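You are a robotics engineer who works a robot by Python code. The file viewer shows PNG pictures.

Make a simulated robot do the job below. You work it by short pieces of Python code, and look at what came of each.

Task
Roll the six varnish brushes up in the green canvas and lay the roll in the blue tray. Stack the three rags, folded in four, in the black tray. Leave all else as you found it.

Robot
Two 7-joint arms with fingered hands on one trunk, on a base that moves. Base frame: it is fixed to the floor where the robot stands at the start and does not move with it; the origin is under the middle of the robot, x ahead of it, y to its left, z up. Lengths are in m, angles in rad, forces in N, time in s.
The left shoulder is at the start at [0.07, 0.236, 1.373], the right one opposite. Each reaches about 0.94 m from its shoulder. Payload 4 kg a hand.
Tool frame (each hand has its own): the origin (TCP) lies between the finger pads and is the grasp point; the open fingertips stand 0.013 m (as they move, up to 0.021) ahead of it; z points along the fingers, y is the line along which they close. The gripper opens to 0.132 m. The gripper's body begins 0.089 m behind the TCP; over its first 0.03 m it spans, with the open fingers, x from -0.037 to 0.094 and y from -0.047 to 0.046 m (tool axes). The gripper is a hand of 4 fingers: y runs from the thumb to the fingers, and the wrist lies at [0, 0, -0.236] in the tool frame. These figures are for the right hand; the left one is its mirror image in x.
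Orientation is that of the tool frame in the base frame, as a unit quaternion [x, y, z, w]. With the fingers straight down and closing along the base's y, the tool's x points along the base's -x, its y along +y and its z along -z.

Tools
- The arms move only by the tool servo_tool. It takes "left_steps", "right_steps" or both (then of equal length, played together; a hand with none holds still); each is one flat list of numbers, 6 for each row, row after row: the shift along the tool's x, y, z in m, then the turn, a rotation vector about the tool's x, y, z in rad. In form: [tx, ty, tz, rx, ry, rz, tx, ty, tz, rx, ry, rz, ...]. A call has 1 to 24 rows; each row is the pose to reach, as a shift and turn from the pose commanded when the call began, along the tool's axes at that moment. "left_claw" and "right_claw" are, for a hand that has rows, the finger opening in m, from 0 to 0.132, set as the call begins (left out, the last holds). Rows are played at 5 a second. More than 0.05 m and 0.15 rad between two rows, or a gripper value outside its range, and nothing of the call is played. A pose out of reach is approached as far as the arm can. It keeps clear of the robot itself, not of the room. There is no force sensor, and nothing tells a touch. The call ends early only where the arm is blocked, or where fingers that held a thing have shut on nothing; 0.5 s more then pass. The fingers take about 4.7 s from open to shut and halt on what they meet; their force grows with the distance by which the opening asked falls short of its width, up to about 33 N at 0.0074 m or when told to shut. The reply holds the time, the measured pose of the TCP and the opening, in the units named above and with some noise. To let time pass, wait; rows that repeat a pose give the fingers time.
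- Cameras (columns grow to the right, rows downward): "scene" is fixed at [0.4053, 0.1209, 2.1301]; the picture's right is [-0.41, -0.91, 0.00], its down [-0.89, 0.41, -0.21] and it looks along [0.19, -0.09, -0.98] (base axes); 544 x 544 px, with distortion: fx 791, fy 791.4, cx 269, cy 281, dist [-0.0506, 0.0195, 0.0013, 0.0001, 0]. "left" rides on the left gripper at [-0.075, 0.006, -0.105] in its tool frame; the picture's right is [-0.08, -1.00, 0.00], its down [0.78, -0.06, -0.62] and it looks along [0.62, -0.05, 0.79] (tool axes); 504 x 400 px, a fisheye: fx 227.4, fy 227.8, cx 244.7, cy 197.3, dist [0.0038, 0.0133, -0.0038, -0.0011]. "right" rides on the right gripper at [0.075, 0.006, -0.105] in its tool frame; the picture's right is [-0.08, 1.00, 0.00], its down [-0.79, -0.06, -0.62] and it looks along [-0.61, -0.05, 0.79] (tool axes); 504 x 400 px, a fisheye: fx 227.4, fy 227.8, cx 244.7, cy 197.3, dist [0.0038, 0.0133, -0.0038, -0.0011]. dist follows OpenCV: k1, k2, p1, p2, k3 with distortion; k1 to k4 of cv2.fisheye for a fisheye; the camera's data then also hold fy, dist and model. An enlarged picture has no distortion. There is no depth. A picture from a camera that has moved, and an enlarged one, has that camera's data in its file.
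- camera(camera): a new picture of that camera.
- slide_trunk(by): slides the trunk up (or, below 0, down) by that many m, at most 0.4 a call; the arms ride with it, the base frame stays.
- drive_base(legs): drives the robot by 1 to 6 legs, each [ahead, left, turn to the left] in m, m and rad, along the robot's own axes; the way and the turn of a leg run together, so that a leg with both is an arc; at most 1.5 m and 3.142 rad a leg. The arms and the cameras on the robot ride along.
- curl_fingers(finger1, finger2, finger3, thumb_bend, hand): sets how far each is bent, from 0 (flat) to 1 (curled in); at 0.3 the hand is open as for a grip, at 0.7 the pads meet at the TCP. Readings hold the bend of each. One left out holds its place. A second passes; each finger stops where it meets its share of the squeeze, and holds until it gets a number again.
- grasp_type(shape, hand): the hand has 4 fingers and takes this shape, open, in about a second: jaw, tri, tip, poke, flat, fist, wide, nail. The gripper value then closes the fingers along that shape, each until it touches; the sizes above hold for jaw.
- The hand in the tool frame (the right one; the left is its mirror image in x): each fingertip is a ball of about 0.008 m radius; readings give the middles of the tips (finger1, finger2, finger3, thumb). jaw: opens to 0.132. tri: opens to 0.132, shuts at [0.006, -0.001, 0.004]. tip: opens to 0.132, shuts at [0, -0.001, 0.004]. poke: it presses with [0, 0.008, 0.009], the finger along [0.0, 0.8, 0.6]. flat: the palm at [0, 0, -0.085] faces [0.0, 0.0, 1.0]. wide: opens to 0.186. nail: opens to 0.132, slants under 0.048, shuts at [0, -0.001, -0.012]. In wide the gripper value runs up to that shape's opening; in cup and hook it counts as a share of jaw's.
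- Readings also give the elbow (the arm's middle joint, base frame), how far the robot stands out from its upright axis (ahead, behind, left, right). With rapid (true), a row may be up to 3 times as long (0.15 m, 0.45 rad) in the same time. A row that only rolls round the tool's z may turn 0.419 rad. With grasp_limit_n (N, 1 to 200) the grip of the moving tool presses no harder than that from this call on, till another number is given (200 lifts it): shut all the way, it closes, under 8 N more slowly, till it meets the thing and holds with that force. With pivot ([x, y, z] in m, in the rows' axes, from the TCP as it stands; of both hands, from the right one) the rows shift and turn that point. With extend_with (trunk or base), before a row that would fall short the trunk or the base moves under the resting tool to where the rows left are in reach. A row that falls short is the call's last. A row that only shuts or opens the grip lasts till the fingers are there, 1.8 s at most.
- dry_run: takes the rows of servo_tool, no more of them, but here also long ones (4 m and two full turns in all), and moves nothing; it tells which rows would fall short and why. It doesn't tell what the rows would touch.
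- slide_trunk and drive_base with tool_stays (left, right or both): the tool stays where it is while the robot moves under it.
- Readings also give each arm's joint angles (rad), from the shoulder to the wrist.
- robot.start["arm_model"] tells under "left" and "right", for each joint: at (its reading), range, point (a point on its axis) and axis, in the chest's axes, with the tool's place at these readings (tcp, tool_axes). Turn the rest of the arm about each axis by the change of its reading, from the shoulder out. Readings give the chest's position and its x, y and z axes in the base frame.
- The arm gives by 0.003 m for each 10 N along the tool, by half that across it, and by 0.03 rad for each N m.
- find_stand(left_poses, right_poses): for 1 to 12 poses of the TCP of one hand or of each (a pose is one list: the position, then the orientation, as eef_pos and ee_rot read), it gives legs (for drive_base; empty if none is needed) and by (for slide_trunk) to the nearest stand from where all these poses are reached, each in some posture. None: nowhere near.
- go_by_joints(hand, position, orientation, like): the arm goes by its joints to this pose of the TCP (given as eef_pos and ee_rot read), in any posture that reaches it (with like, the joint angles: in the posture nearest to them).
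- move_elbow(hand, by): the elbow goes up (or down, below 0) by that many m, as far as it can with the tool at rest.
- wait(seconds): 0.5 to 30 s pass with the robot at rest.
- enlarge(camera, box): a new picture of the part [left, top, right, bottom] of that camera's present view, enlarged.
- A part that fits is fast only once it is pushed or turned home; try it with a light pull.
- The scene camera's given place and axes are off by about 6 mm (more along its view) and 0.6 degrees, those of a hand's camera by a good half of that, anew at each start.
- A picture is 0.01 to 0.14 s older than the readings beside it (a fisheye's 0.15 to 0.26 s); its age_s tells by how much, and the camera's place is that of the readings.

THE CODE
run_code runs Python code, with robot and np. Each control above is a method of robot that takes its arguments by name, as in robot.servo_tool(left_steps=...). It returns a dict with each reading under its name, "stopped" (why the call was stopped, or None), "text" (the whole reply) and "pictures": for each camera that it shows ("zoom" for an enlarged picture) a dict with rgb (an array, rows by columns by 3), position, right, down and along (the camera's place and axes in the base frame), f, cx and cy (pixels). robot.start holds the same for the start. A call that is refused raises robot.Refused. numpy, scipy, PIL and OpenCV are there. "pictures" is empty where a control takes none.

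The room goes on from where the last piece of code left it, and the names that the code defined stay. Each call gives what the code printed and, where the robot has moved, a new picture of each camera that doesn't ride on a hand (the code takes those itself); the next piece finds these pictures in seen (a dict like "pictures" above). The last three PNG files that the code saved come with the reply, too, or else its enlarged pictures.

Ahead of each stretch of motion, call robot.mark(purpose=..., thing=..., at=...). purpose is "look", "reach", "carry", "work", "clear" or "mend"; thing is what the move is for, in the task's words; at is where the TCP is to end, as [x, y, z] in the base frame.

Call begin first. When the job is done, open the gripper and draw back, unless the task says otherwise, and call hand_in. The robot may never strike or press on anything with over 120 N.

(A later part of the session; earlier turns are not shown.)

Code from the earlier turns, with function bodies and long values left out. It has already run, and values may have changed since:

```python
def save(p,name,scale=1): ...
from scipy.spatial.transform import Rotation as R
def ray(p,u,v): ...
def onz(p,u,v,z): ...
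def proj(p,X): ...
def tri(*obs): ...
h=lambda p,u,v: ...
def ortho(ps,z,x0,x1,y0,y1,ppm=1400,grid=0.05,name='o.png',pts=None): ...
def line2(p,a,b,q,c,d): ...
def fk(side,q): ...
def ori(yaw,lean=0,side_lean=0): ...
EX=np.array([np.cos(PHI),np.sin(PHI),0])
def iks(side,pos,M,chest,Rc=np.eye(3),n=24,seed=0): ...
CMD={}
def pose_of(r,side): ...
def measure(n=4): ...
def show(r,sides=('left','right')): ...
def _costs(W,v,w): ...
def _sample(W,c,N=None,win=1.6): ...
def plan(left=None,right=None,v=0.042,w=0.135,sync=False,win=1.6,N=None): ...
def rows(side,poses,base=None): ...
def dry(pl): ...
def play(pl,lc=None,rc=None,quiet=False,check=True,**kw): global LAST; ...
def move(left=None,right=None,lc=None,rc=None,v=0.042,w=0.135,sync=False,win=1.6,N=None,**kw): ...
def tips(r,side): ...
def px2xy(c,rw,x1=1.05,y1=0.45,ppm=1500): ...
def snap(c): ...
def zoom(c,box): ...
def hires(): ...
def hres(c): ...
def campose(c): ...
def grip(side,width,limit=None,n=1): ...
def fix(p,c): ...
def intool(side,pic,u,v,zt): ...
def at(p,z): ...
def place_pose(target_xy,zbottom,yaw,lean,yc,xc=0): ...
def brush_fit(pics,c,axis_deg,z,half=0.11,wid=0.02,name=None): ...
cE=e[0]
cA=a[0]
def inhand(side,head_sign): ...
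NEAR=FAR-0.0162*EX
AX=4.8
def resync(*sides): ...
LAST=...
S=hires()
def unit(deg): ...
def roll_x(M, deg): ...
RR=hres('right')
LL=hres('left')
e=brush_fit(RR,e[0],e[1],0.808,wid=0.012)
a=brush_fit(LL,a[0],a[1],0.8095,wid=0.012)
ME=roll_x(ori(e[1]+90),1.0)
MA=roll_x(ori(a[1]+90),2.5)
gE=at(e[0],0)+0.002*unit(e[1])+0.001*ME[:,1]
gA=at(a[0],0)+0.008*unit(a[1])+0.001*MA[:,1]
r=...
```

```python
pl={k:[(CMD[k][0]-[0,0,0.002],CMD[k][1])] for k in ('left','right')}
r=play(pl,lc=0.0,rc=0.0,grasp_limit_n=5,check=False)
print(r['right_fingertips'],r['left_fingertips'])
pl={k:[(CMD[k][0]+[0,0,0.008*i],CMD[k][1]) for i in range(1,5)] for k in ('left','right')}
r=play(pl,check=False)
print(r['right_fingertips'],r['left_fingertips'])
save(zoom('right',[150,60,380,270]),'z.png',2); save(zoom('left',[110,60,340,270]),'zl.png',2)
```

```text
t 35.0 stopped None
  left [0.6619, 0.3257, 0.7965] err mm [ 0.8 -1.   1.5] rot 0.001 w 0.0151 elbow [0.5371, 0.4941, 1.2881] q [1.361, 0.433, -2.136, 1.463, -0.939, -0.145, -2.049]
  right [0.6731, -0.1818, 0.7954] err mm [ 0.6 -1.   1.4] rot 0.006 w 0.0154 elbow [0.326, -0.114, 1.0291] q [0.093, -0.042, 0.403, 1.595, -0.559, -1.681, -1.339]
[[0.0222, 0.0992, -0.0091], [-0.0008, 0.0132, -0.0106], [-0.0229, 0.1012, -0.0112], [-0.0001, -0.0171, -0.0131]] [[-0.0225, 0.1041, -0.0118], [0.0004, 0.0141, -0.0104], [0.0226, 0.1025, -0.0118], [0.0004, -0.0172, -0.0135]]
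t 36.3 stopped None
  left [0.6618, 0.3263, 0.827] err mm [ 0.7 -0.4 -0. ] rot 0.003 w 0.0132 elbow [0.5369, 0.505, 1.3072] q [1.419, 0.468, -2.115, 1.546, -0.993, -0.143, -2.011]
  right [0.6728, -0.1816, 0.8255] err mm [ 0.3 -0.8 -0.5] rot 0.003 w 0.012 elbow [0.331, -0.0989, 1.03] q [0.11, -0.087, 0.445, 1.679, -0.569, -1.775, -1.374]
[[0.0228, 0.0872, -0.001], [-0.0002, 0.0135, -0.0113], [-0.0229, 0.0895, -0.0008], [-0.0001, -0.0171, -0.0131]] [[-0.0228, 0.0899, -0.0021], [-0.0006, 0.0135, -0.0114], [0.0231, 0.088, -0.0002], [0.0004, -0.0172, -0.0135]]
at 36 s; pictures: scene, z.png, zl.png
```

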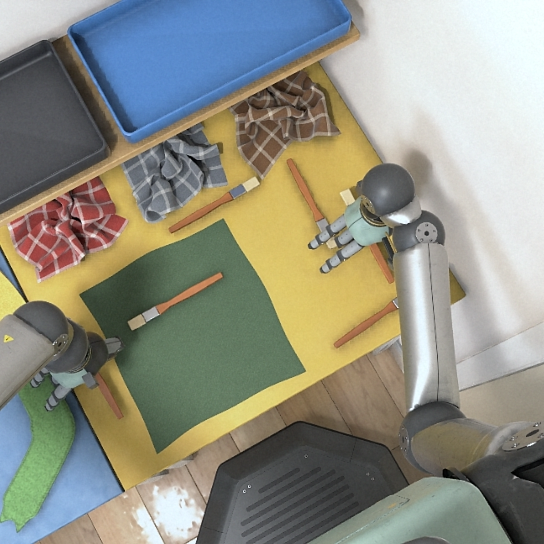

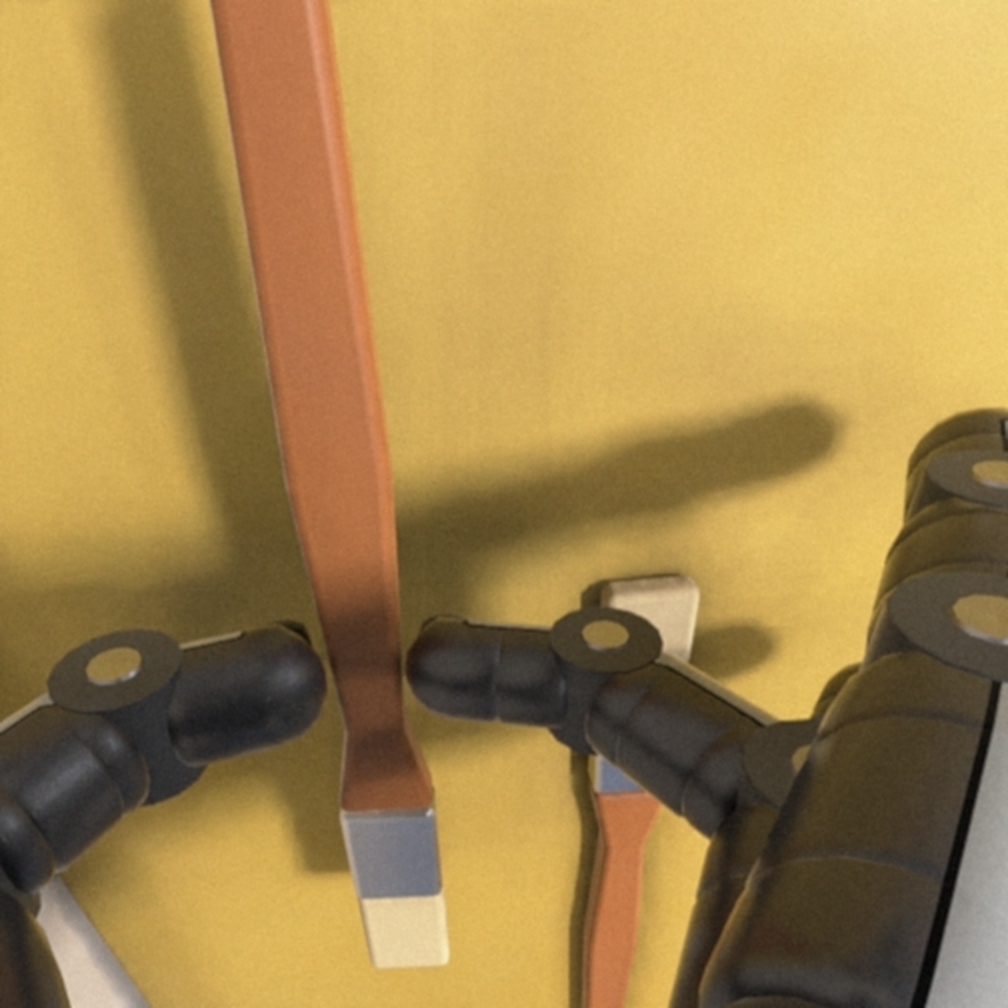

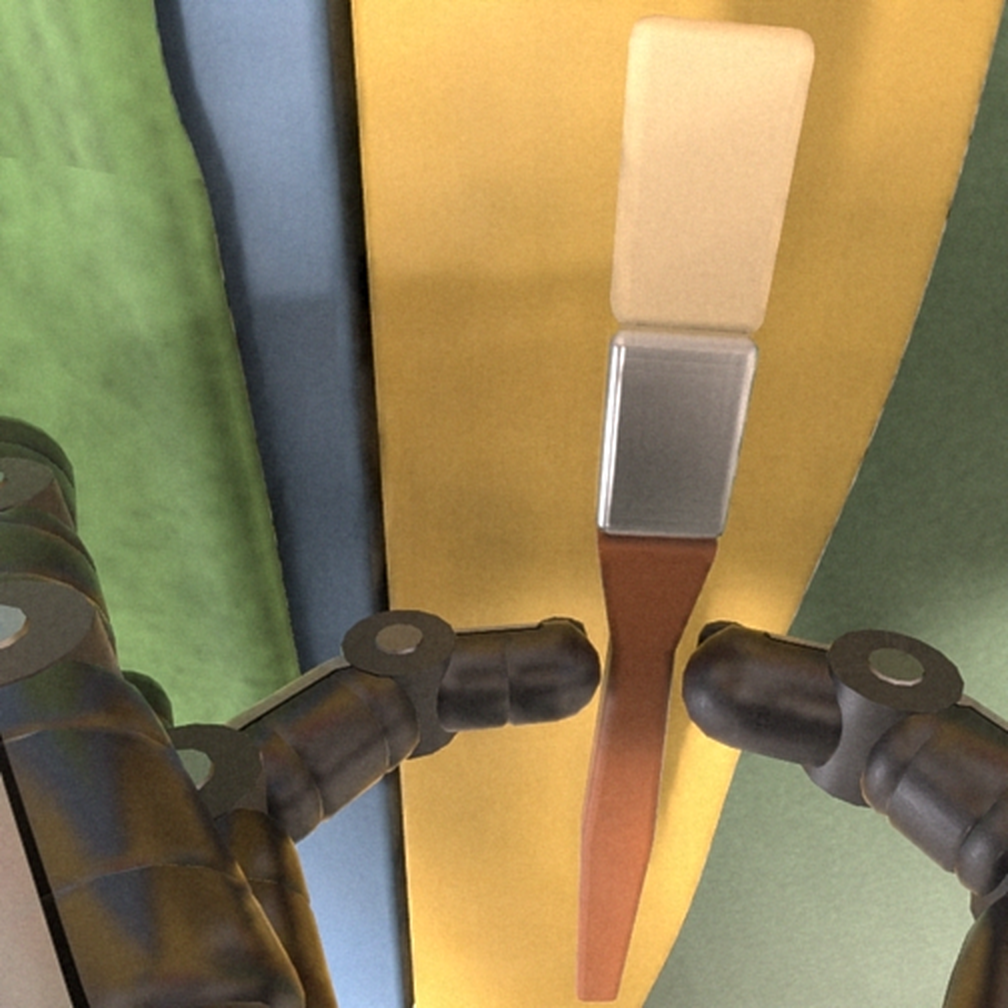

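```python
def inhand(side,head_sign):
    p,M=pose_of(LAST,side); pics=[snap(side),zoom(side,[150,40,340,270])]
    ax=M[:,0]*head_sign; adeg=np.degrees(np.arctan2(ax[1],ax[0]))
    c,ang,ends=brush_fit(pics,p[:2]-0.002*M[:2,1]-0.005*ax[:2],adeg,p[2]+0.0125,wid=0.009)
    d=M.T@(at(c,p[2]+0.0125)-p); return d[0],d[1],ang-adeg,ends
iE=inhand('right',-1); iA=inhand('left',-1); print(iE,iA)
def place_pose(target_xy,zbottom,M,ih): return at(target_xy,zbottom)-M@np.array([ih[0],ih[1],-0.004]),M
pr,Mr=place_pose(NEAR,0.8108,ori(AX-iE[2],6),iE)
ML=roll_x(ori(180+AX-iA[2]),2.5)
robot.mark(purpose='carry',thing='varnish brush',at=list(pr))
p=CMD['right'][0]; q=CMD['left'][0]
r=move(right=[(p+[0,0.02,0.02],None,0.025),(pr+[0,0,0.04],Mr),(pr+[0,0,0.012],None,0.025),(pr,None,0.012)],
       left=[(q+[0,0,0.02],None,0.025),((0.705,0.36,0.87),ML)])
print(tips(r,'right'))
zz=zoom('right',[150,40,340,270]); save(zz,'z.png',2)
```

```text
(np.float64(0.003724880350652724), np.float64(-0.0023363387315088325), np.float64(0.7012028252915843), (np.float64(-0.0868), np.float64(0.0358))) (np.float64(0.009296635431993746), np.float64(-0.0015317001902319168), np.float64(-0.43839416157082844), (np.float64(-0.0907), np.float64(0.0302)))
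t 40.6 stopped None
  left [0.7053, 0.3596, 0.8699] err mm [ 0.3 -0.4 -0.1] rot 0.005 w 0.0132 elbow [0.52, 0.5302, 1.296] q [1.349, 0.56, -1.815, 1.398, -1.211, -0.098, -0.71]
  right [0.6975, 0.1526, 0.8065] err mm [ 0.2 -1.2 -0.6] rot 0.002 w 0.012 elbow [0.3771, -0.058, 1.0472] q [0.264, -0.106, -0.583, 1.368, 0.206, -1.557, 0.389]
[[0.7776 0.1815 0.8148]
 [0.7097 0.1533 0.8191]
 [0.7878 0.1359 0.8167]
 [0.6792 0.1512 0.8177]]
at 41 s; pictures: scene, z.png
```

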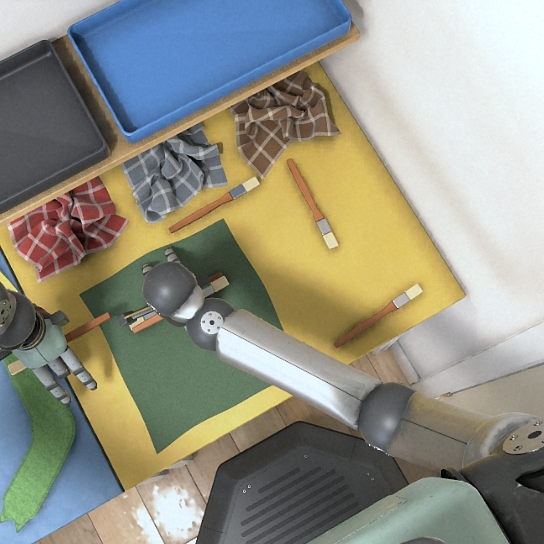

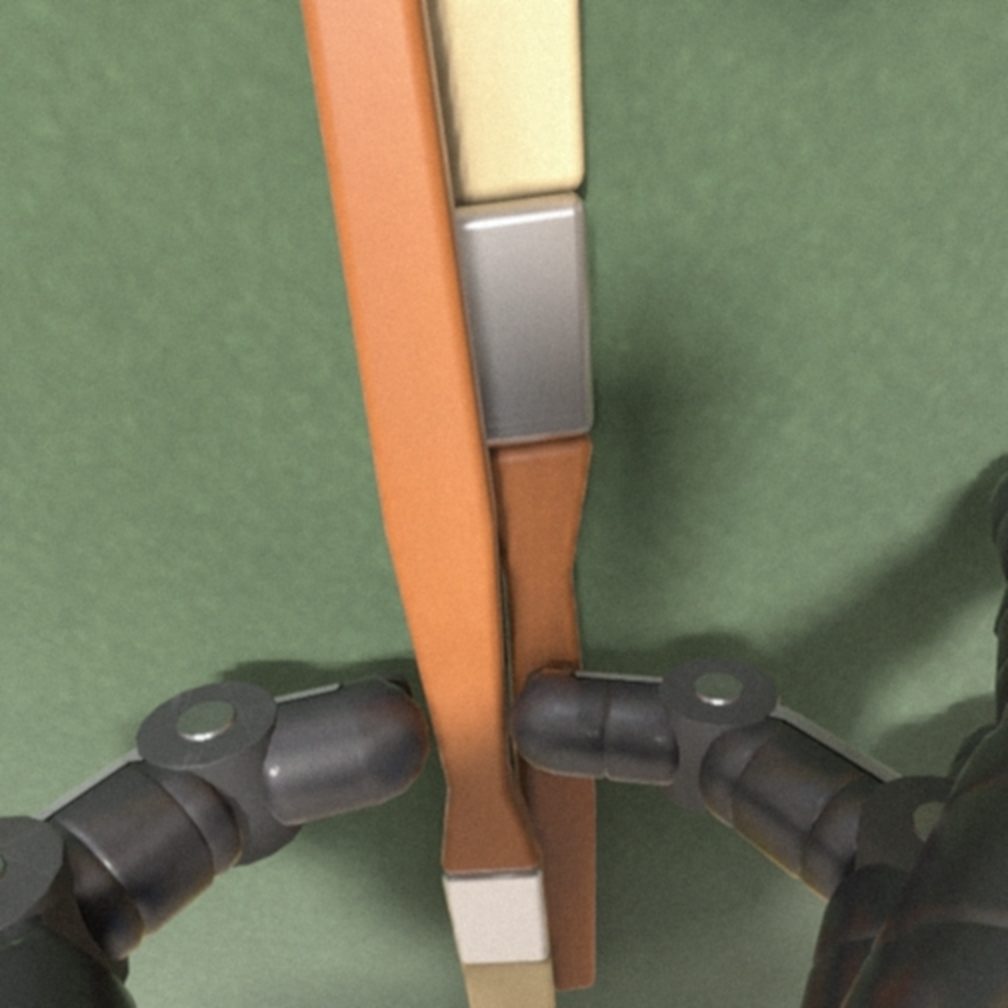

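```python
pics=[snap('right'),zoom('right',[150,0,340,200]),zoom('right',[150,120,340,310])]
a=ortho(pics,0.810,0.66,0.75,0.04,0.28,ppm=4500,grid=0.01,name='o1.png'); b=ortho(pics,0.819,0.66,0.75,0.04,0.28,ppm=4500,grid=0.01,name='o2.png')
```

```text
at 41 s; pictures: o1.png, o2.png
```

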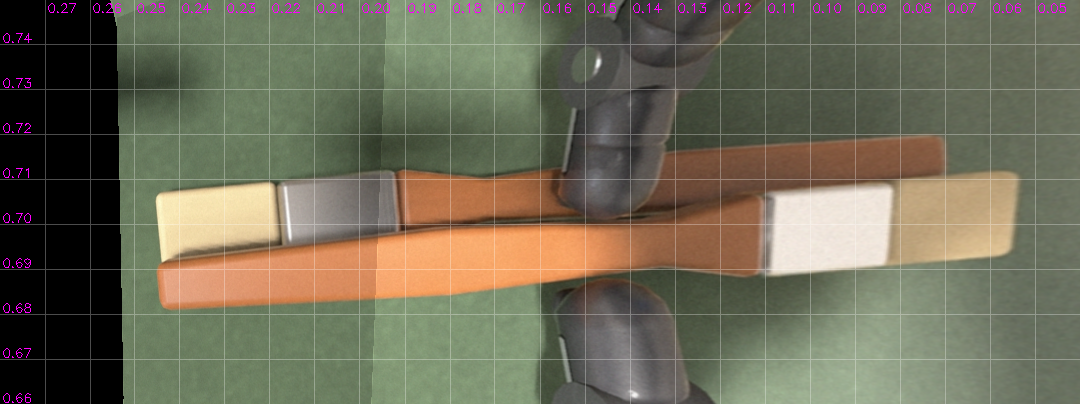

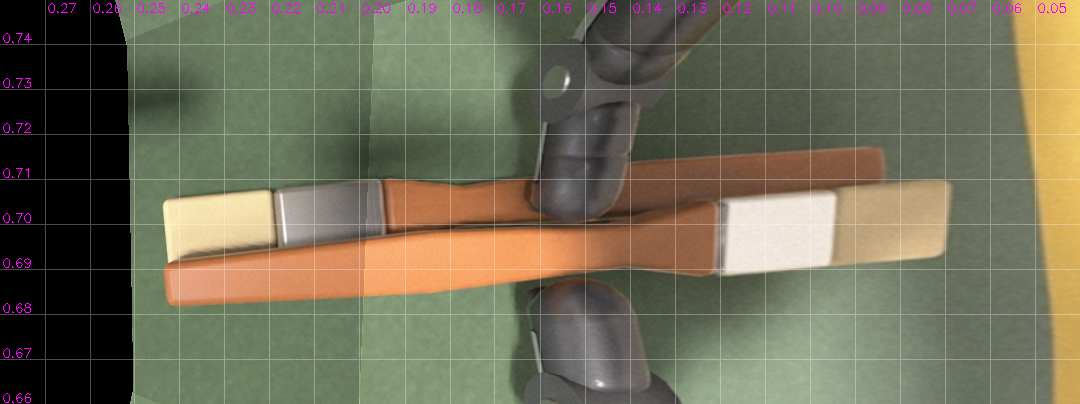

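```python
p,M=CMD['right']; p2=p-0.004*EX
r=play({'right':[(p2,M)]},check=False,quiet=True)
robot.mark(purpose='clear',thing='varnish brush',at=list(p2+[0,0,0.04]))
r=play({'right':[(p2,M)]*2},rc=0.025,check=False)
FAR=np.array([0.7065,0.158,0]); NEAR=FAR-0.0168*EX
cF=np.array([0.5405,-0.143]); aF=-81.0   # head toward -y
gF=at(cF,0)+0.008*unit(aF); MF=roll_x(ori(aF+90),1.0)
pl_,Ml=place_pose(FAR,0.835,ML,iA)
robot.mark(purpose='reach',thing='varnish brush',at=list(at(gF,0.797)))
r=move(right=[(p2+[0,0,0.035],None,0.025),(at(gF,0.85),MF),(at(gF,0.835),None,0.025)],
       left=[(CMD['left'][0],None,None,2.5),(pl_+[0,0,0.02],Ml),(pl_,None,0.02)])
pics=[snap('left'),zoom('left',[150,0,340,200]),zoom('left',[150,120,340,310])]
a=ortho(pics,0.8115,0.66,0.75,0.04,0.28,ppm=4500,grid=0.01,name='o1.png'); b=ortho(pics,0.8435,0.66,0.75,0.04,0.28,ppm=4500,grid=0.01,name='o2.png')
```

```text
t 43.1 stopped None
  right [0.6939, 0.1529, 0.8066] err mm [ 0.5 -0.6 -0.5] rot 0.002 w 0.0252 elbow [0.3749, -0.059, 1.046] q [0.257, -0.103, -0.59, 1.379, 0.209, -1.56, 0.393]
t 46.7 stopped None
  left [0.7046, 0.167, 0.831] err mm [ 0.6 -0.1 -0.1] rot 0.007 w 0.0129 elbow [0.5579, 0.3749, 1.2532] q [1.244, 0.093, -1.799, 1.098, -1.218, -0.145, -0.538]
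  right [0.5422, -0.1518, 0.8338] err mm [ 0.4 -0.9 -1.2] rot 0.003 w 0.0252 elbow [0.1801, -0.1221, 1.0341] q [-0.34, -0.024, 0.127, 2.103, 0.148, -1.747, -0.358]
at 47 s; pictures: scene, o1.png, o2.png
```

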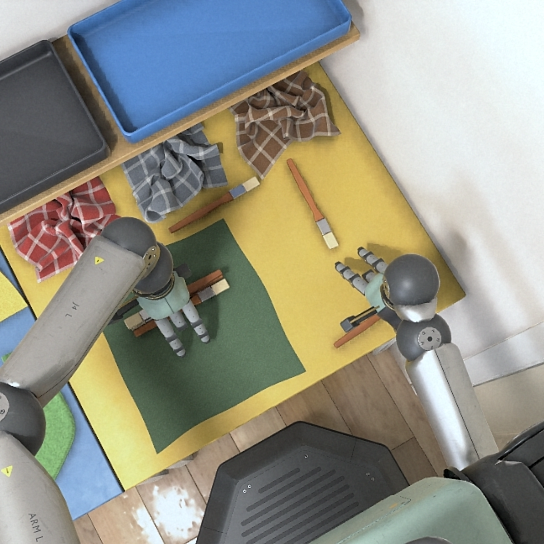

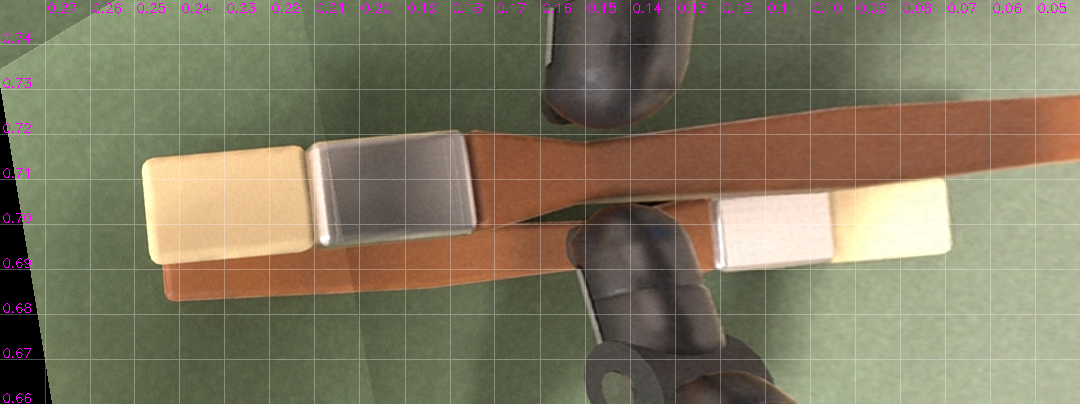

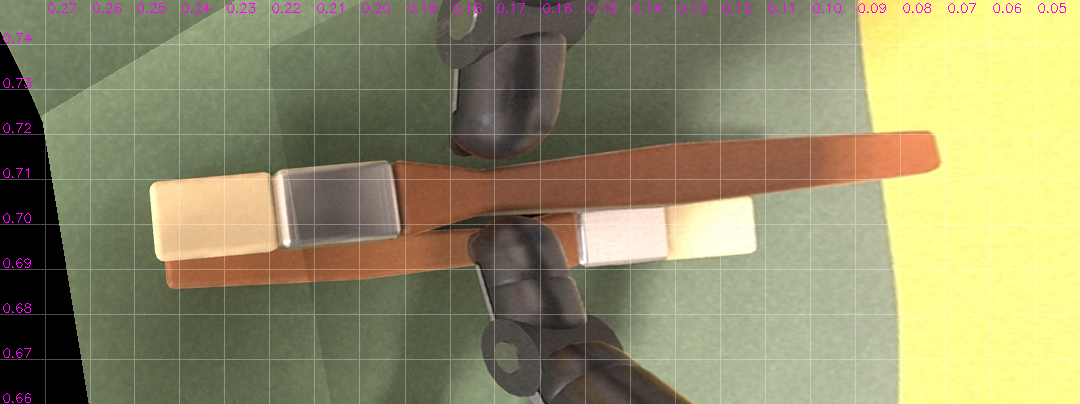

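```python
RR=hres('right'); f=brush_fit(RR,cF,aF,0.808,wid=0.012); print(f)
assert np.linalg.norm(f[0]-cF)<0.008
MF=roll_x(ori(f[1]+90),1.0); gF=at(f[0],0)+0.008*unit(f[1])+0.001*MF[:,1]
pl_,Ml=place_pose(FAR+0.003*EX,0.8125,ML,iA)
robot.mark(purpose='carry',thing='varnish brush',at=list(pl_))
r=move(right=[(at(gF,0.812),MF,0.025),(at(gF,0.7945),None,0.01)],left=[(pl_+[0,0,0.008],Ml,0.02),(pl_,None,0.008)],win=1.0)
print(tips(r,'left'))
pics=[snap('left'),zoom('left',[150,0,340,200]),zoom('left',[150,120,340,310])]
a=ortho(pics,0.816,0.66,0.75,0.04,0.28,ppm=4500,grid=0.01,name='o1.png')
save(zoom('right',[150,60,380,270]),'z.png',2)
```

```text
(array([ 0.5407, -0.1415]), np.float64(-80.3275737059752), (np.float64(-0.0893), np.float64(0.033)))
t 48.0 stopped None
  left [0.7077, 0.1671, 0.8082] err mm [ 0.8 -0.2 -0.4] rot 0.007 w 0.0129 elbow [0.554, 0.3639, 1.242] q [1.211, 0.059, -1.826, 1.007, -1.175, -0.133, -0.586]
  right [0.5436, -0.1499, 0.7955] err mm [ 0.6 -0.7  1. ] rot 0.005 w 0.0258 elbow [0.18, -0.116, 1.0339] q [-0.339, -0.045, 0.134, 1.997, 0.143, -1.639, -0.375]
[[0.6242 0.1827 0.8113]
 [0.6947 0.1664 0.8201]
 [0.6285 0.1372 0.8099]
 [0.7254 0.1683 0.821 ]]
at 48 s; pictures: scene, o1.png, z.png
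```

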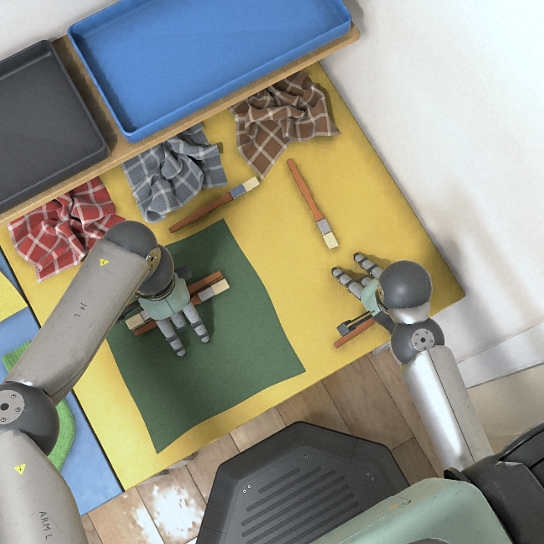

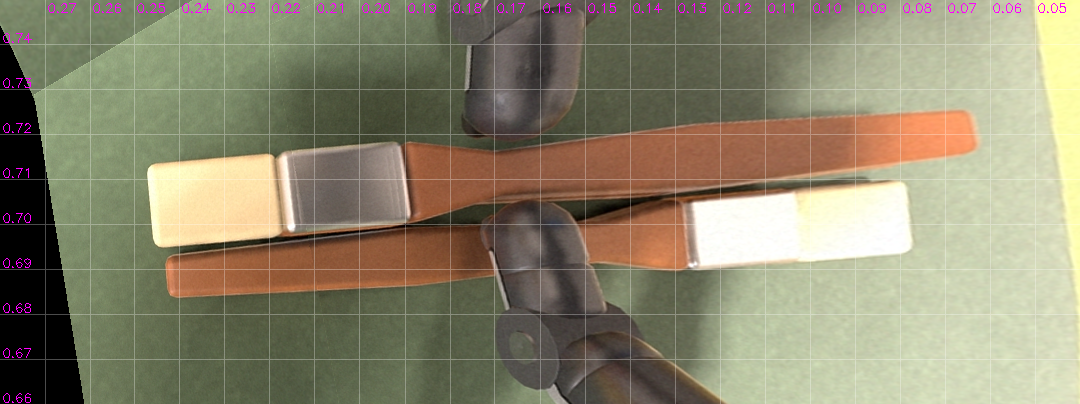

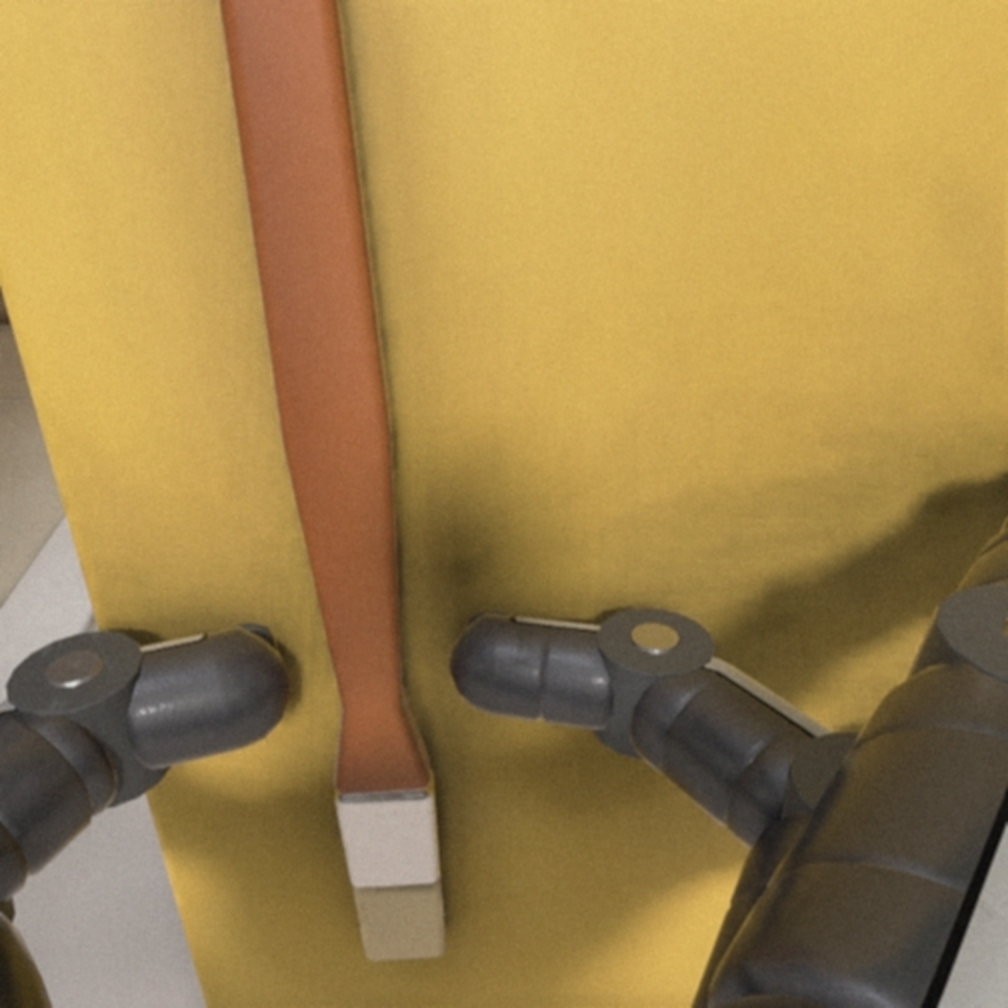

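```python
robot.mark(purpose='reach',thing='varnish brush',at=list(CMD['right'][0]))
r=play({'left':[CMD['left']]*3,'right':[CMD['right']]*3},lc=0.026,rc=0.0,grasp_limit_n=5,check=False)
iF=inhand('right',-1); print(iF)
pr,Mr=place_pose(NEAR+[0.0005,0,0],0.8108+0.0088,ori(AX-iF[2],6),iF)
robot.mark(purpose='carry',thing='varnish brush',at=list(pr))
p=CMD['right'][0]; q=CMD['left'][0]
r=move(right=[(p+[0,0,0.025],None,0.01),(p+[0.02,0.03,0.05],None),(pr+[0,0,0.04],Mr),(pr+[0,0,0.015],None,0.025),(pr+[0,0,0.003],None,0.012)],
       left=[(q+[0,0,0.04],None,0.02),((0.72,0.35,0.88),ori(184))])
def pile_view(side,z1,z2):
    pics=[snap(side),zoom(side,[150,0,340,200]),zoom(side,[150,120,340,310])]
    ortho(pics,z1,0.66,0.75,0.04,0.28,ppm=4500,grid=0.01,name='o1.png'); ortho(pics,z2,0.66,0.75,0.04,0.28,ppm=4500,grid=0.01,name='o2.png')
pile_view('right',0.8185,0.831)
```

```text
t 50.1 stopped None
  left [0.7079, 0.1673, 0.8083] err mm [ 1.  -0.  -0.3] rot 0.007 w 0.0258 elbow [0.5548, 0.3639, 1.2421] q [1.211, 0.061, -1.824, 1.009, -1.175, -0.133, -0.586]
  right [0.5458, -0.1495, 0.7967] err mm [ 2.8 -0.3  2.2] rot 0.017 w 0.0115 elbow [0.1779, -0.1123, 1.0341] q [-0.344, -0.054, 0.141, 2.004, 0.141, -1.621, -0.384]
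(np.float64(0.008941601007901584), np.float64(-0.0022185499120150848), np.float64(0.2968780754275997), (np.float64(-0.0904), np.float64(0.0306)))
t 54.2 stopped None
  left [0.72, 0.3499, 0.8797] err mm [ 0.  -0.1 -0.3] rot 0.008 w 0.0258 elbow [0.5229, 0.526, 1.299] q [1.354, 0.546, -1.794, 1.398, -1.206, -0.127, -0.717]
  right [0.6945, 0.1466, 0.8178] err mm [ 0.9 -1.5 -1.1] rot 0.004 w 0.0115 elbow [0.374, -0.064, 1.0459] q [0.253, -0.091, -0.583, 1.421, 0.204, -1.593, 0.384]
at 54 s; pictures: scene, o1.png, o2.png
```

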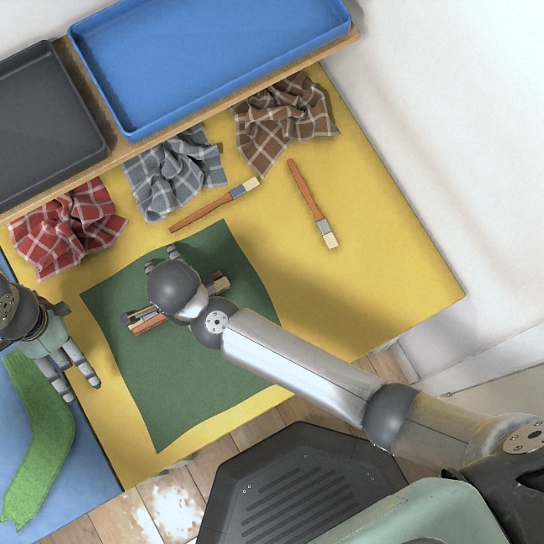

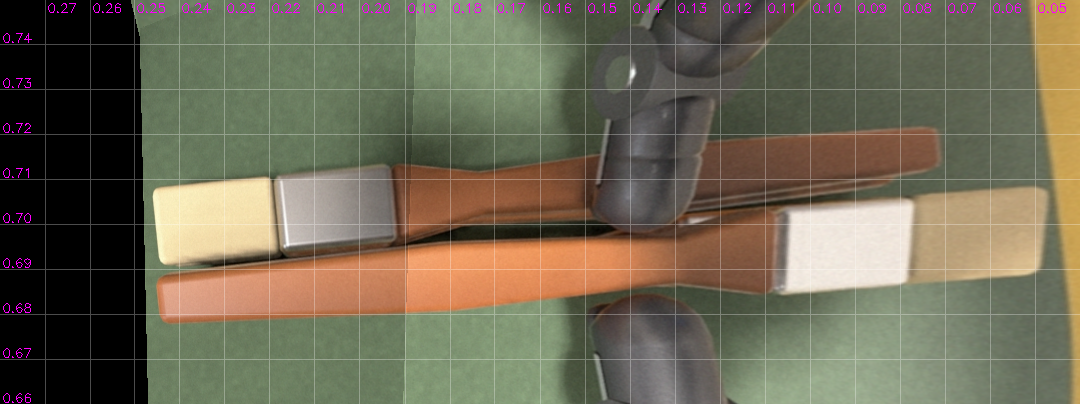

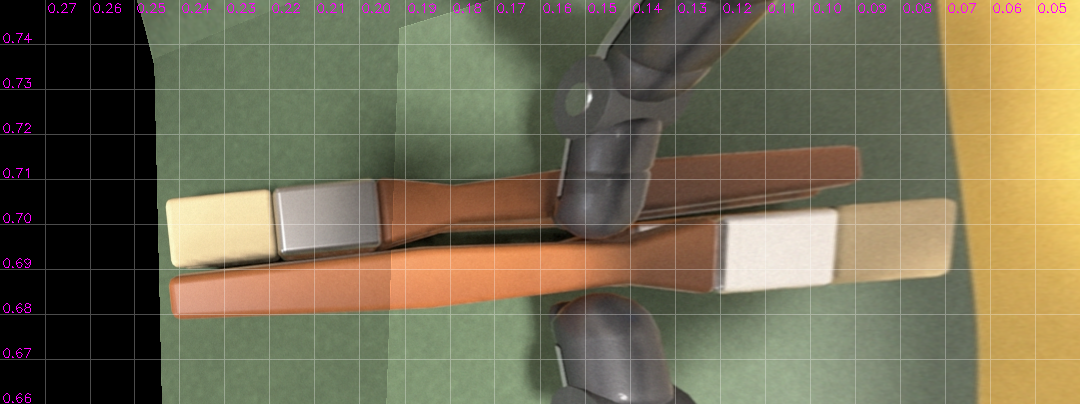

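```python
p,M=CMD['right']; p2=p-[0,0,0.002]
robot.mark(purpose='clear',thing='varnish brush',at=list(p2+[0,0,0.04]))
r=play({'right':[(p2,M)]},check=False,quiet=True)
r=play({'right':[(p2,M)]*2},rc=0.025,check=False,quiet=True)
cD=np.array([0.771,-0.1265]); aD=181.0
gD=at(cD,0)+0.008*unit(aD); MD=roll_x(ori(aD-90),1.0)
robot.mark(purpose='reach',thing='varnish brush',at=list(at(gD,0.797)))
r=move(right=[(p2+[0,0,0.035],None,0.025),(at(gD,0.845),MD),(at(gD,0.828),None,0.025)])
RR=hres('right'); f=brush_fit(RR,cD,aD,0.808,wid=0.012); print(f)
S=hires(); ortho(S,0.815,0.55,0.9,-0.2,0.35,ppm=2000)
```

```text
t 61.0 stopped None
  right [0.7638, -0.1269, 0.8277] err mm [ 0.8 -0.3 -0.3] rot 0.004 w 0.0252 elbow [0.4109, -0.116, 1.055] q [0.342, -0.007, 0.265, 1.351, -0.621, -1.702, -1.143]
(array([ 0.7698, -0.1265]), np.float64(181.27499945137188), (np.float64(-0.0873), np.float64(0.0357)))
at 61 s; pictures: scene, o.png
```

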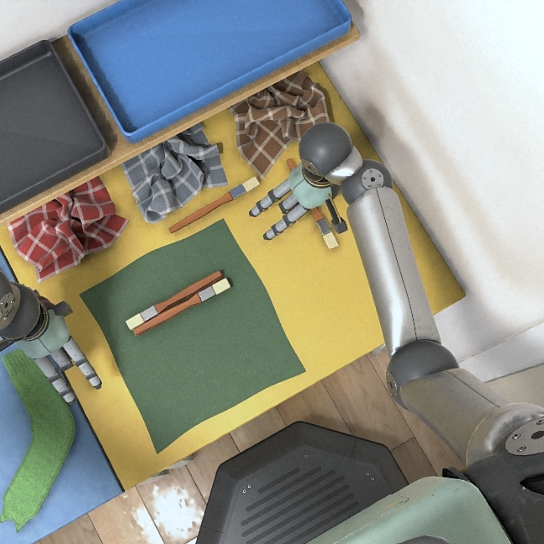

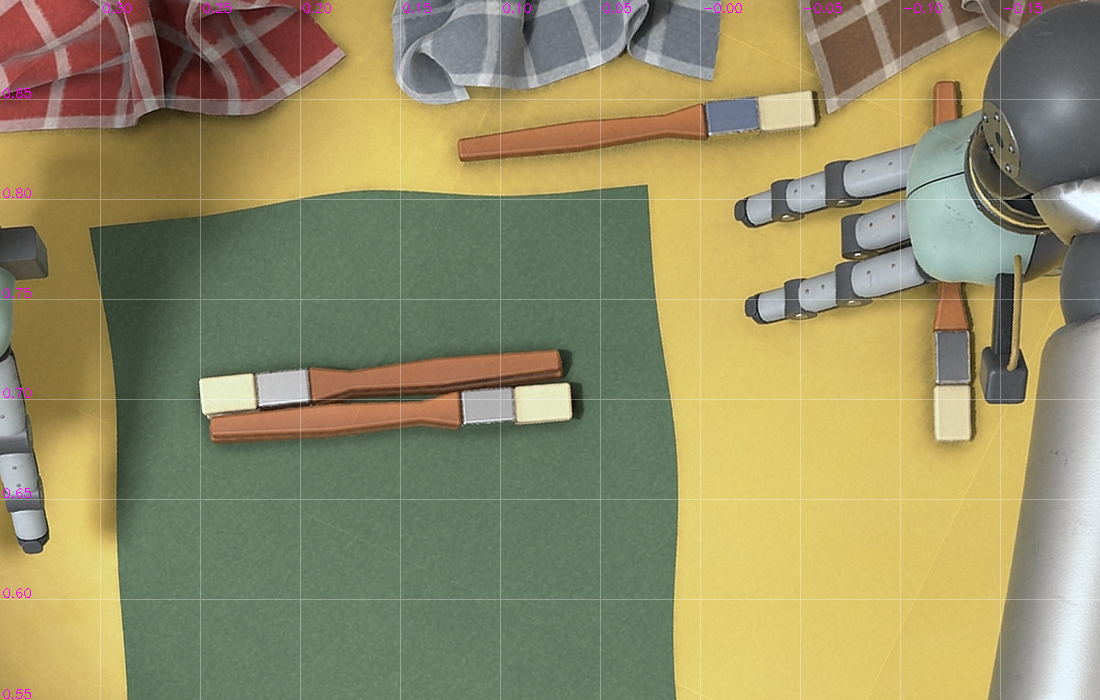

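```python
MD=roll_x(ori(f[1]-90),1.0); gD=at(f[0],0)+0.008*unit(f[1])+0.001*MD[:,1]
r=move(right=[(at(gD,0.810),MD,0.025),(at(gD,0.7945),None,0.01)],win=1.0)
r=play({'right':[CMD['right']]*2},rc=0.0,grasp_limit_n=5,check=False)
iD=inhand('right',1); print(iD)
assert 0.008<r['right_width']<0.017
pr,Mr=place_pose(FAR+[0.0002,0,0],0.821,ori(AX+0.3-iD[2],6.5),iD)
robot.mark(purpose='carry',thing='varnish brush',at=list(pr))
p=CMD['right'][0]
r=move(right=[(p+[0,0,0.025],None,0.01),(p+[-0.02,0.02,0.05],None),(pr+[0,0,0.04],Mr),(pr+[0,0,0.015],None,0.025),(pr+[0,0,0.002],None,0.012)])
pile_view('right',0.8185,0.831)
```

```text
t 62.3 stopped None
  right [0.7624, -0.1263, 0.795] err mm [ 0.6 -0.6  0.5] rot 0.002 w 0.0252 elbow [0.4109, -0.1292, 1.0549] q [0.337, 0.038, 0.208, 1.257, -0.606, -1.599, -1.126]
t 63.8 stopped None
  right [0.7623, -0.125, 0.7955] err mm [0.5 0.7 1. ] rot 0.008 w 0.0137 elbow [0.411, -0.1282, 1.0551] q [0.337, 0.033, 0.218, 1.258, -0.609, -1.6, -1.129]
(np.float64(-0.007567699366185967), np.float64(-0.0027336680204566627), np.float64(-0.059949668252556876), (np.float64(-0.0903), np.float64(0.0319)))
t 68.8 stopped None
  right [0.7097, 0.1647, 0.8187] err mm [ 0.5 -1.1 -0.6] rot 0.004 w 0.0109 elbow [0.388, -0.0501, 1.0542] q [0.304, -0.127, -0.585, 1.339, 0.183, -1.562, 0.394]
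at 69 s; pictures: scene, o1.png, o2.png
```

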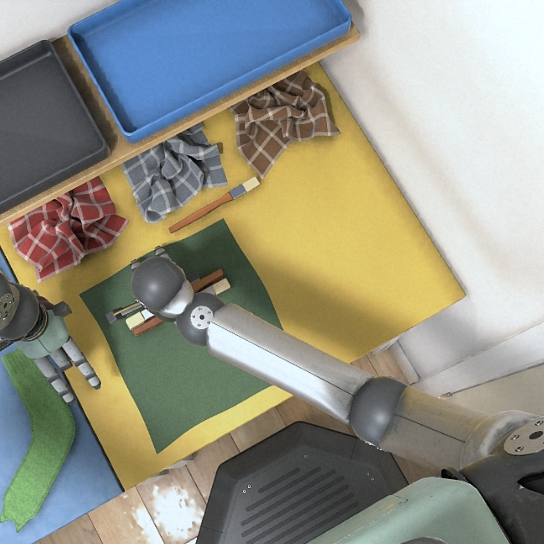

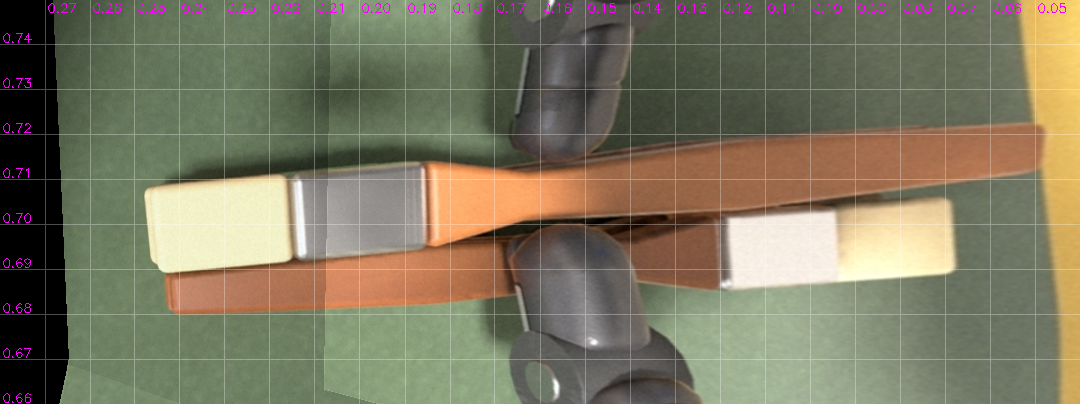

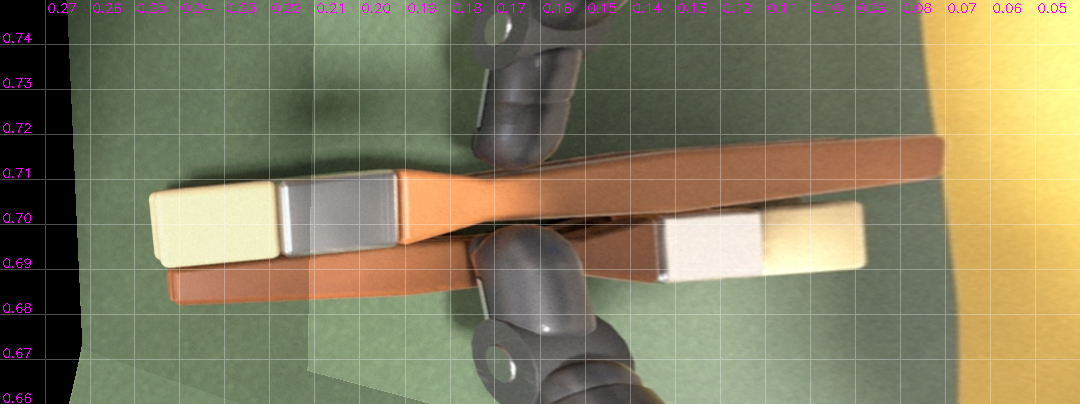

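```python
p,M=CMD['right']; p2=p+[0.0005,0,-0.0015]
robot.mark(purpose='clear',thing='varnish brush',at=list(p2+[0,0,0.04]))
r=play({'right':[(p2,M)]},check=False,quiet=True)
r=play({'right':[(p2,M)]*2},rc=0.023,check=False,quiet=True)
cB=np.array([0.836,0.032]); aB=-82.8
gB=at(cB,0)+0.006*unit(aB); MB=ori(aB+90,9)
robot.mark(purpose='reach',thing='varnish brush',at=list(at(gB,0.797)))
r=move(right=[(p2+[0,0,0.03],None,0.02),(at(gB,0.84)-0.03*EX,MB),(at(gB,0.828),None,0.025)])
print(tips(r,'right'))
RR=hres('right'); f=brush_fit(RR,cB,aB,0.808,wid=0.012); print(f)
ortho(RR,0.808,0.75,1.0,-0.1,0.2,ppm=3000)
save(RR[0],'r.png',2)
```

```text
t 73.3 stopped None
  right [0.8376, 0.025, 0.828] err mm [ 0.8 -1.   0. ] rot 0.006 w 0.023 elbow [0.4512, -0.0759, 1.0799] q [0.482, -0.072, -0.199, 1.127, 0.031, -1.461, 0.124]
[[0.9339 0.0596 0.8557]
 [0.8554 0.0271 0.841 ]
 [0.9391 0.0154 0.855 ]
 [0.8145 0.0226 0.8358]]
(array([ 0.8451, -0.0352]), np.float64(-83.42216571482977), (np.float64(-0.0869), np.float64(0.1023)))
at 73 s; pictures: scene, o.png, r.png
```

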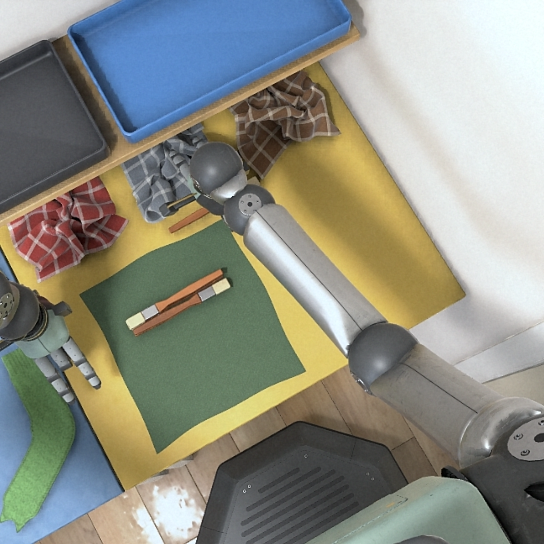

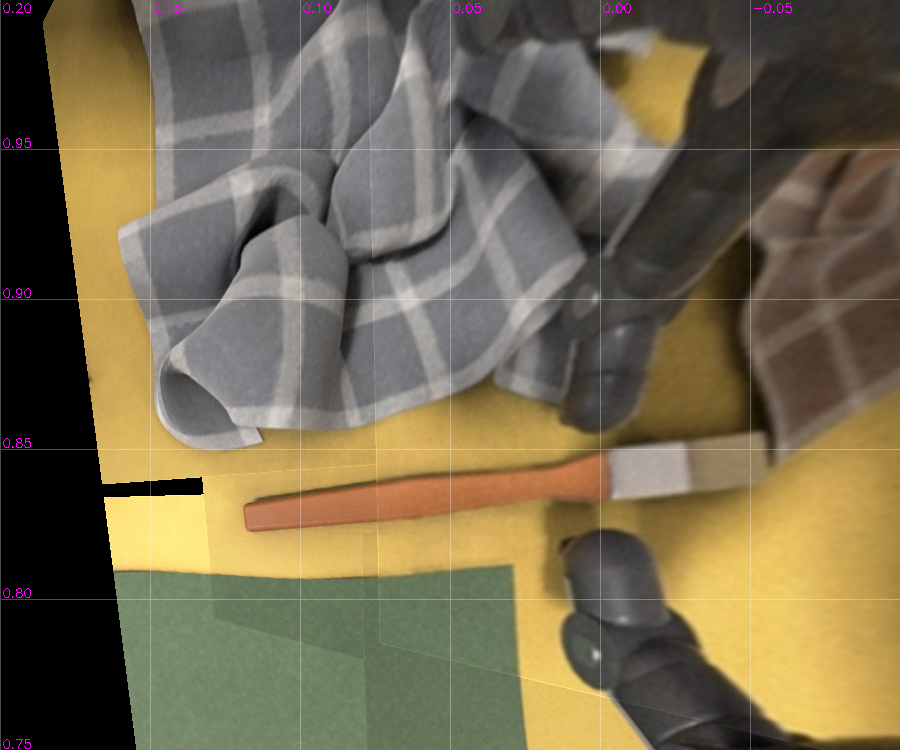

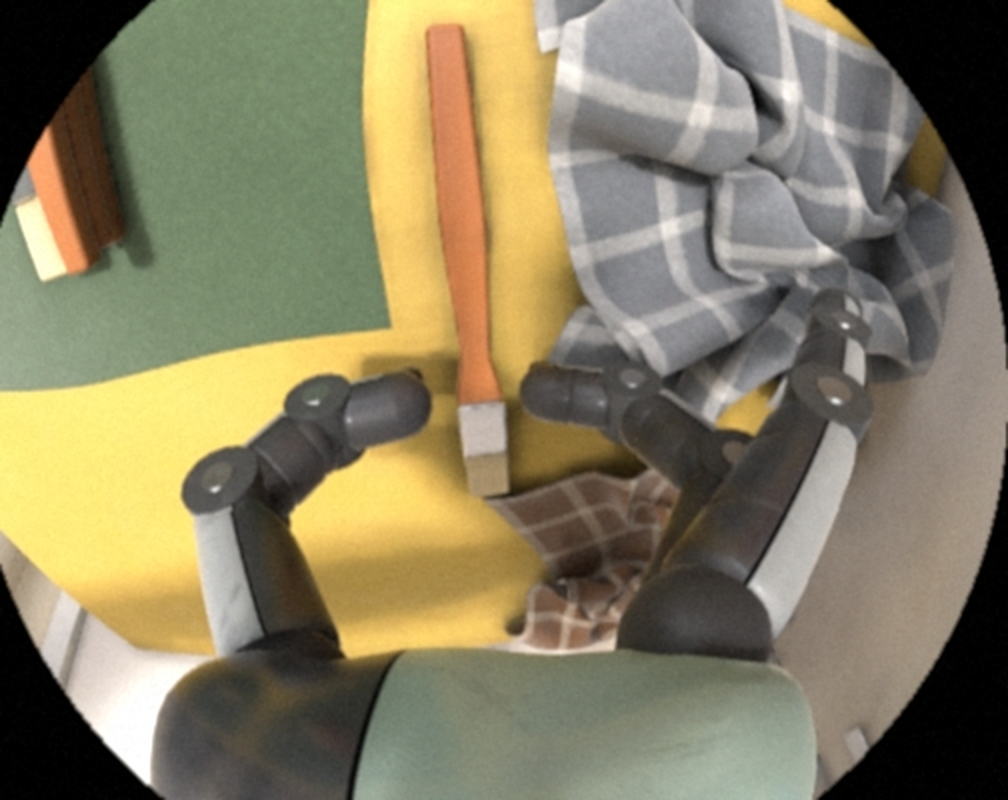

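```python
aB=-83.6; cB=np.array([0.8372,0.0313]); MB=ori(aB+90,3.5); gB=at(cB,0)+0.012*unit(aB)+0.0015*MB[:,1]
r=move(right=[(at(gB,0.812),MB,0.02),(at(gB,0.7945),None,0.01)],win=1.0)
print(tips(r,'right'))
r=play({'right':[CMD['right']]*2},rc=0.0,grasp_limit_n=5,check=False)
p=CMD['right'][0]
assert 0.008<r['right_width']<0.017
robot.mark(purpose='carry',thing='varnish brush',at=[0.694,0.145,0.826])
r=move(right=[(p+[-0.002,0,0.016],None,0.008),(p+[-0.02,0,0.035],ori(aB+90,7),0.015)],win=1.0)
save(snap('right'),'r.png',2)
def inhand(side,head_sign):
    p,M=pose_of(LAST,side); pics=[snap(side),zoom(side,[150,40,340,270])]
    # view in the tool frame
    loc=[]
    for q in pics:
        q=dict(q); F=np.diag([1,-1,-1.])@M.T
        q['position']=F@(q['position']-p)
        for k in ('right','down','along'): q[k]=F@q[k]
        loc.append(q)
    adeg=0 if head_sign>0 else 180
    c,ang,ends=brush_fit(loc,np.array([-0.008*head_sign,0.002]),adeg,0.0125,wid=0.009,half=0.105,name='b.png')
    return c[0],-c[1],ang-adeg,ends
iB=inhand('right',-1); print(iB)
```

```text
t 74.2 stopped None
  right [0.8408, 0.0185, 0.7957] err mm [ 0.8 -1.   1.2] rot 0.005 w 0.0235 elbow [0.479, -0.068, 1.102] q [0.585, -0.091, -0.155, 0.88, 0.024, -1.407, 0.119]
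[[0.94   0.0536 0.8147]
 [0.8598 0.0204 0.807 ]
 [0.9442 0.0073 0.8135]
 [0.8196 0.0161 0.8066]]
t 75.8 stopped None
  right [0.8418, 0.019, 0.7957] err mm [ 1.8 -0.5  1.2] rot 0.006 w 0.0123 elbow [0.4788, -0.069, 1.1011] q [0.583, -0.091, -0.155, 0.881, 0.024, -1.401, 0.119]
t 77.4 stopped None
  right [0.8208, 0.0185, 0.8295] err mm [ 0.8 -1.   0. ] rot 0.002 w 0.0123 elbow [0.44, -0.078, 1.0731] q [0.443, -0.066, -0.185, 1.192, 0.033, -1.515, 0.126]
(np.float64(0.012249999999999983), np.float64(-0.002033685576566558), np.float64(0.4461205244220139), (np.float64(-0.0878), np.float64(0.0303)))
at 77 s; pictures: scene, r.png, b.png
```

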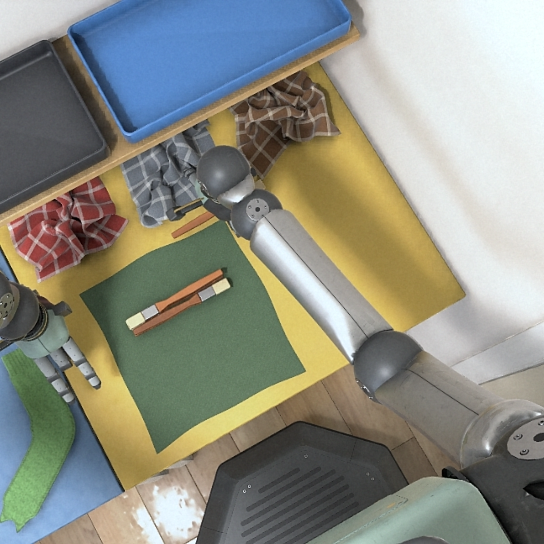

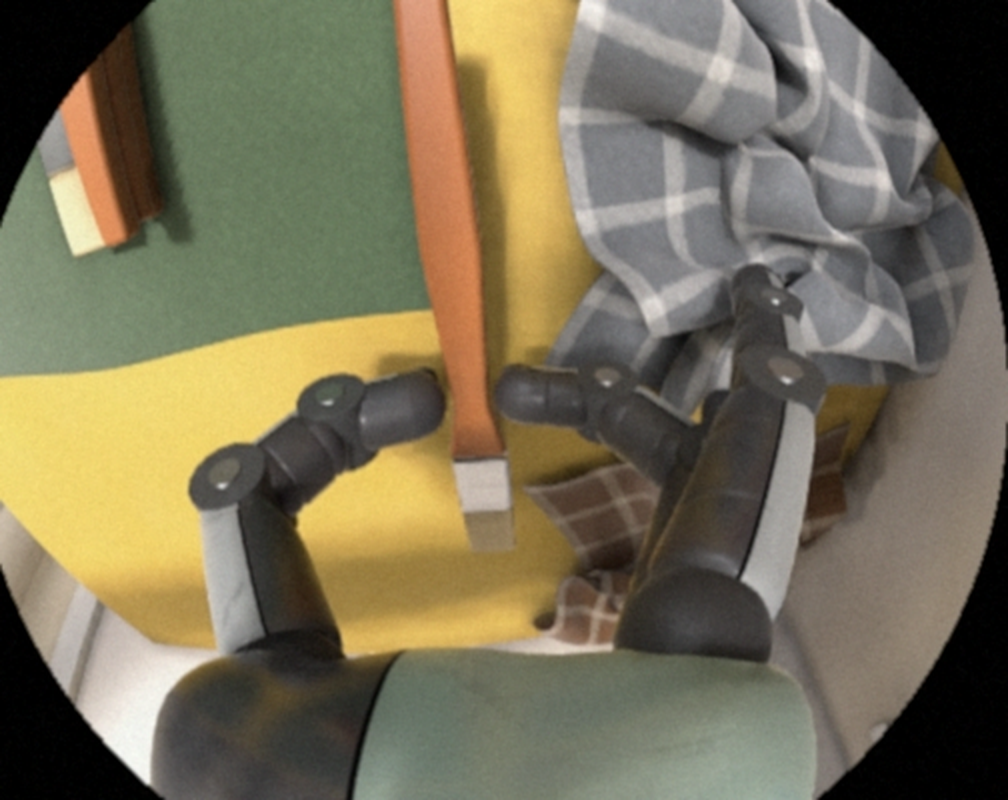

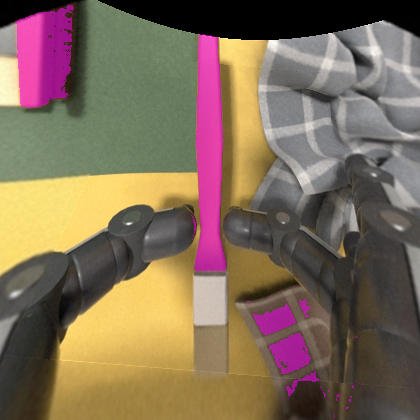

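```python
pr,Mr=place_pose(NEAR+[0.0008,0,0],0.8285,ori(AX-iB[2],6.5),iB)
r=move(right=[(CMD['right'][0]+[-0.02,0.01,0.022],None),(pr+[0,0,0.028],Mr),(pr+[0,0,0.012],None,0.02),(pr+[0,0,0.002],None,0.012)])
pile_view('right',0.827,0.839)
```

```text
t 79.5 stopped None
  right [0.6941, 0.1437, 0.8261] err mm [ 0.2 -1.  -0.7] rot 0.006 w 0.0123 elbow [0.3731, -0.069, 1.0439] q [0.248, -0.075, -0.586, 1.459, 0.178, -1.611, 0.407]
at 80 s; pictures: scene, o1.png, o2.png
```

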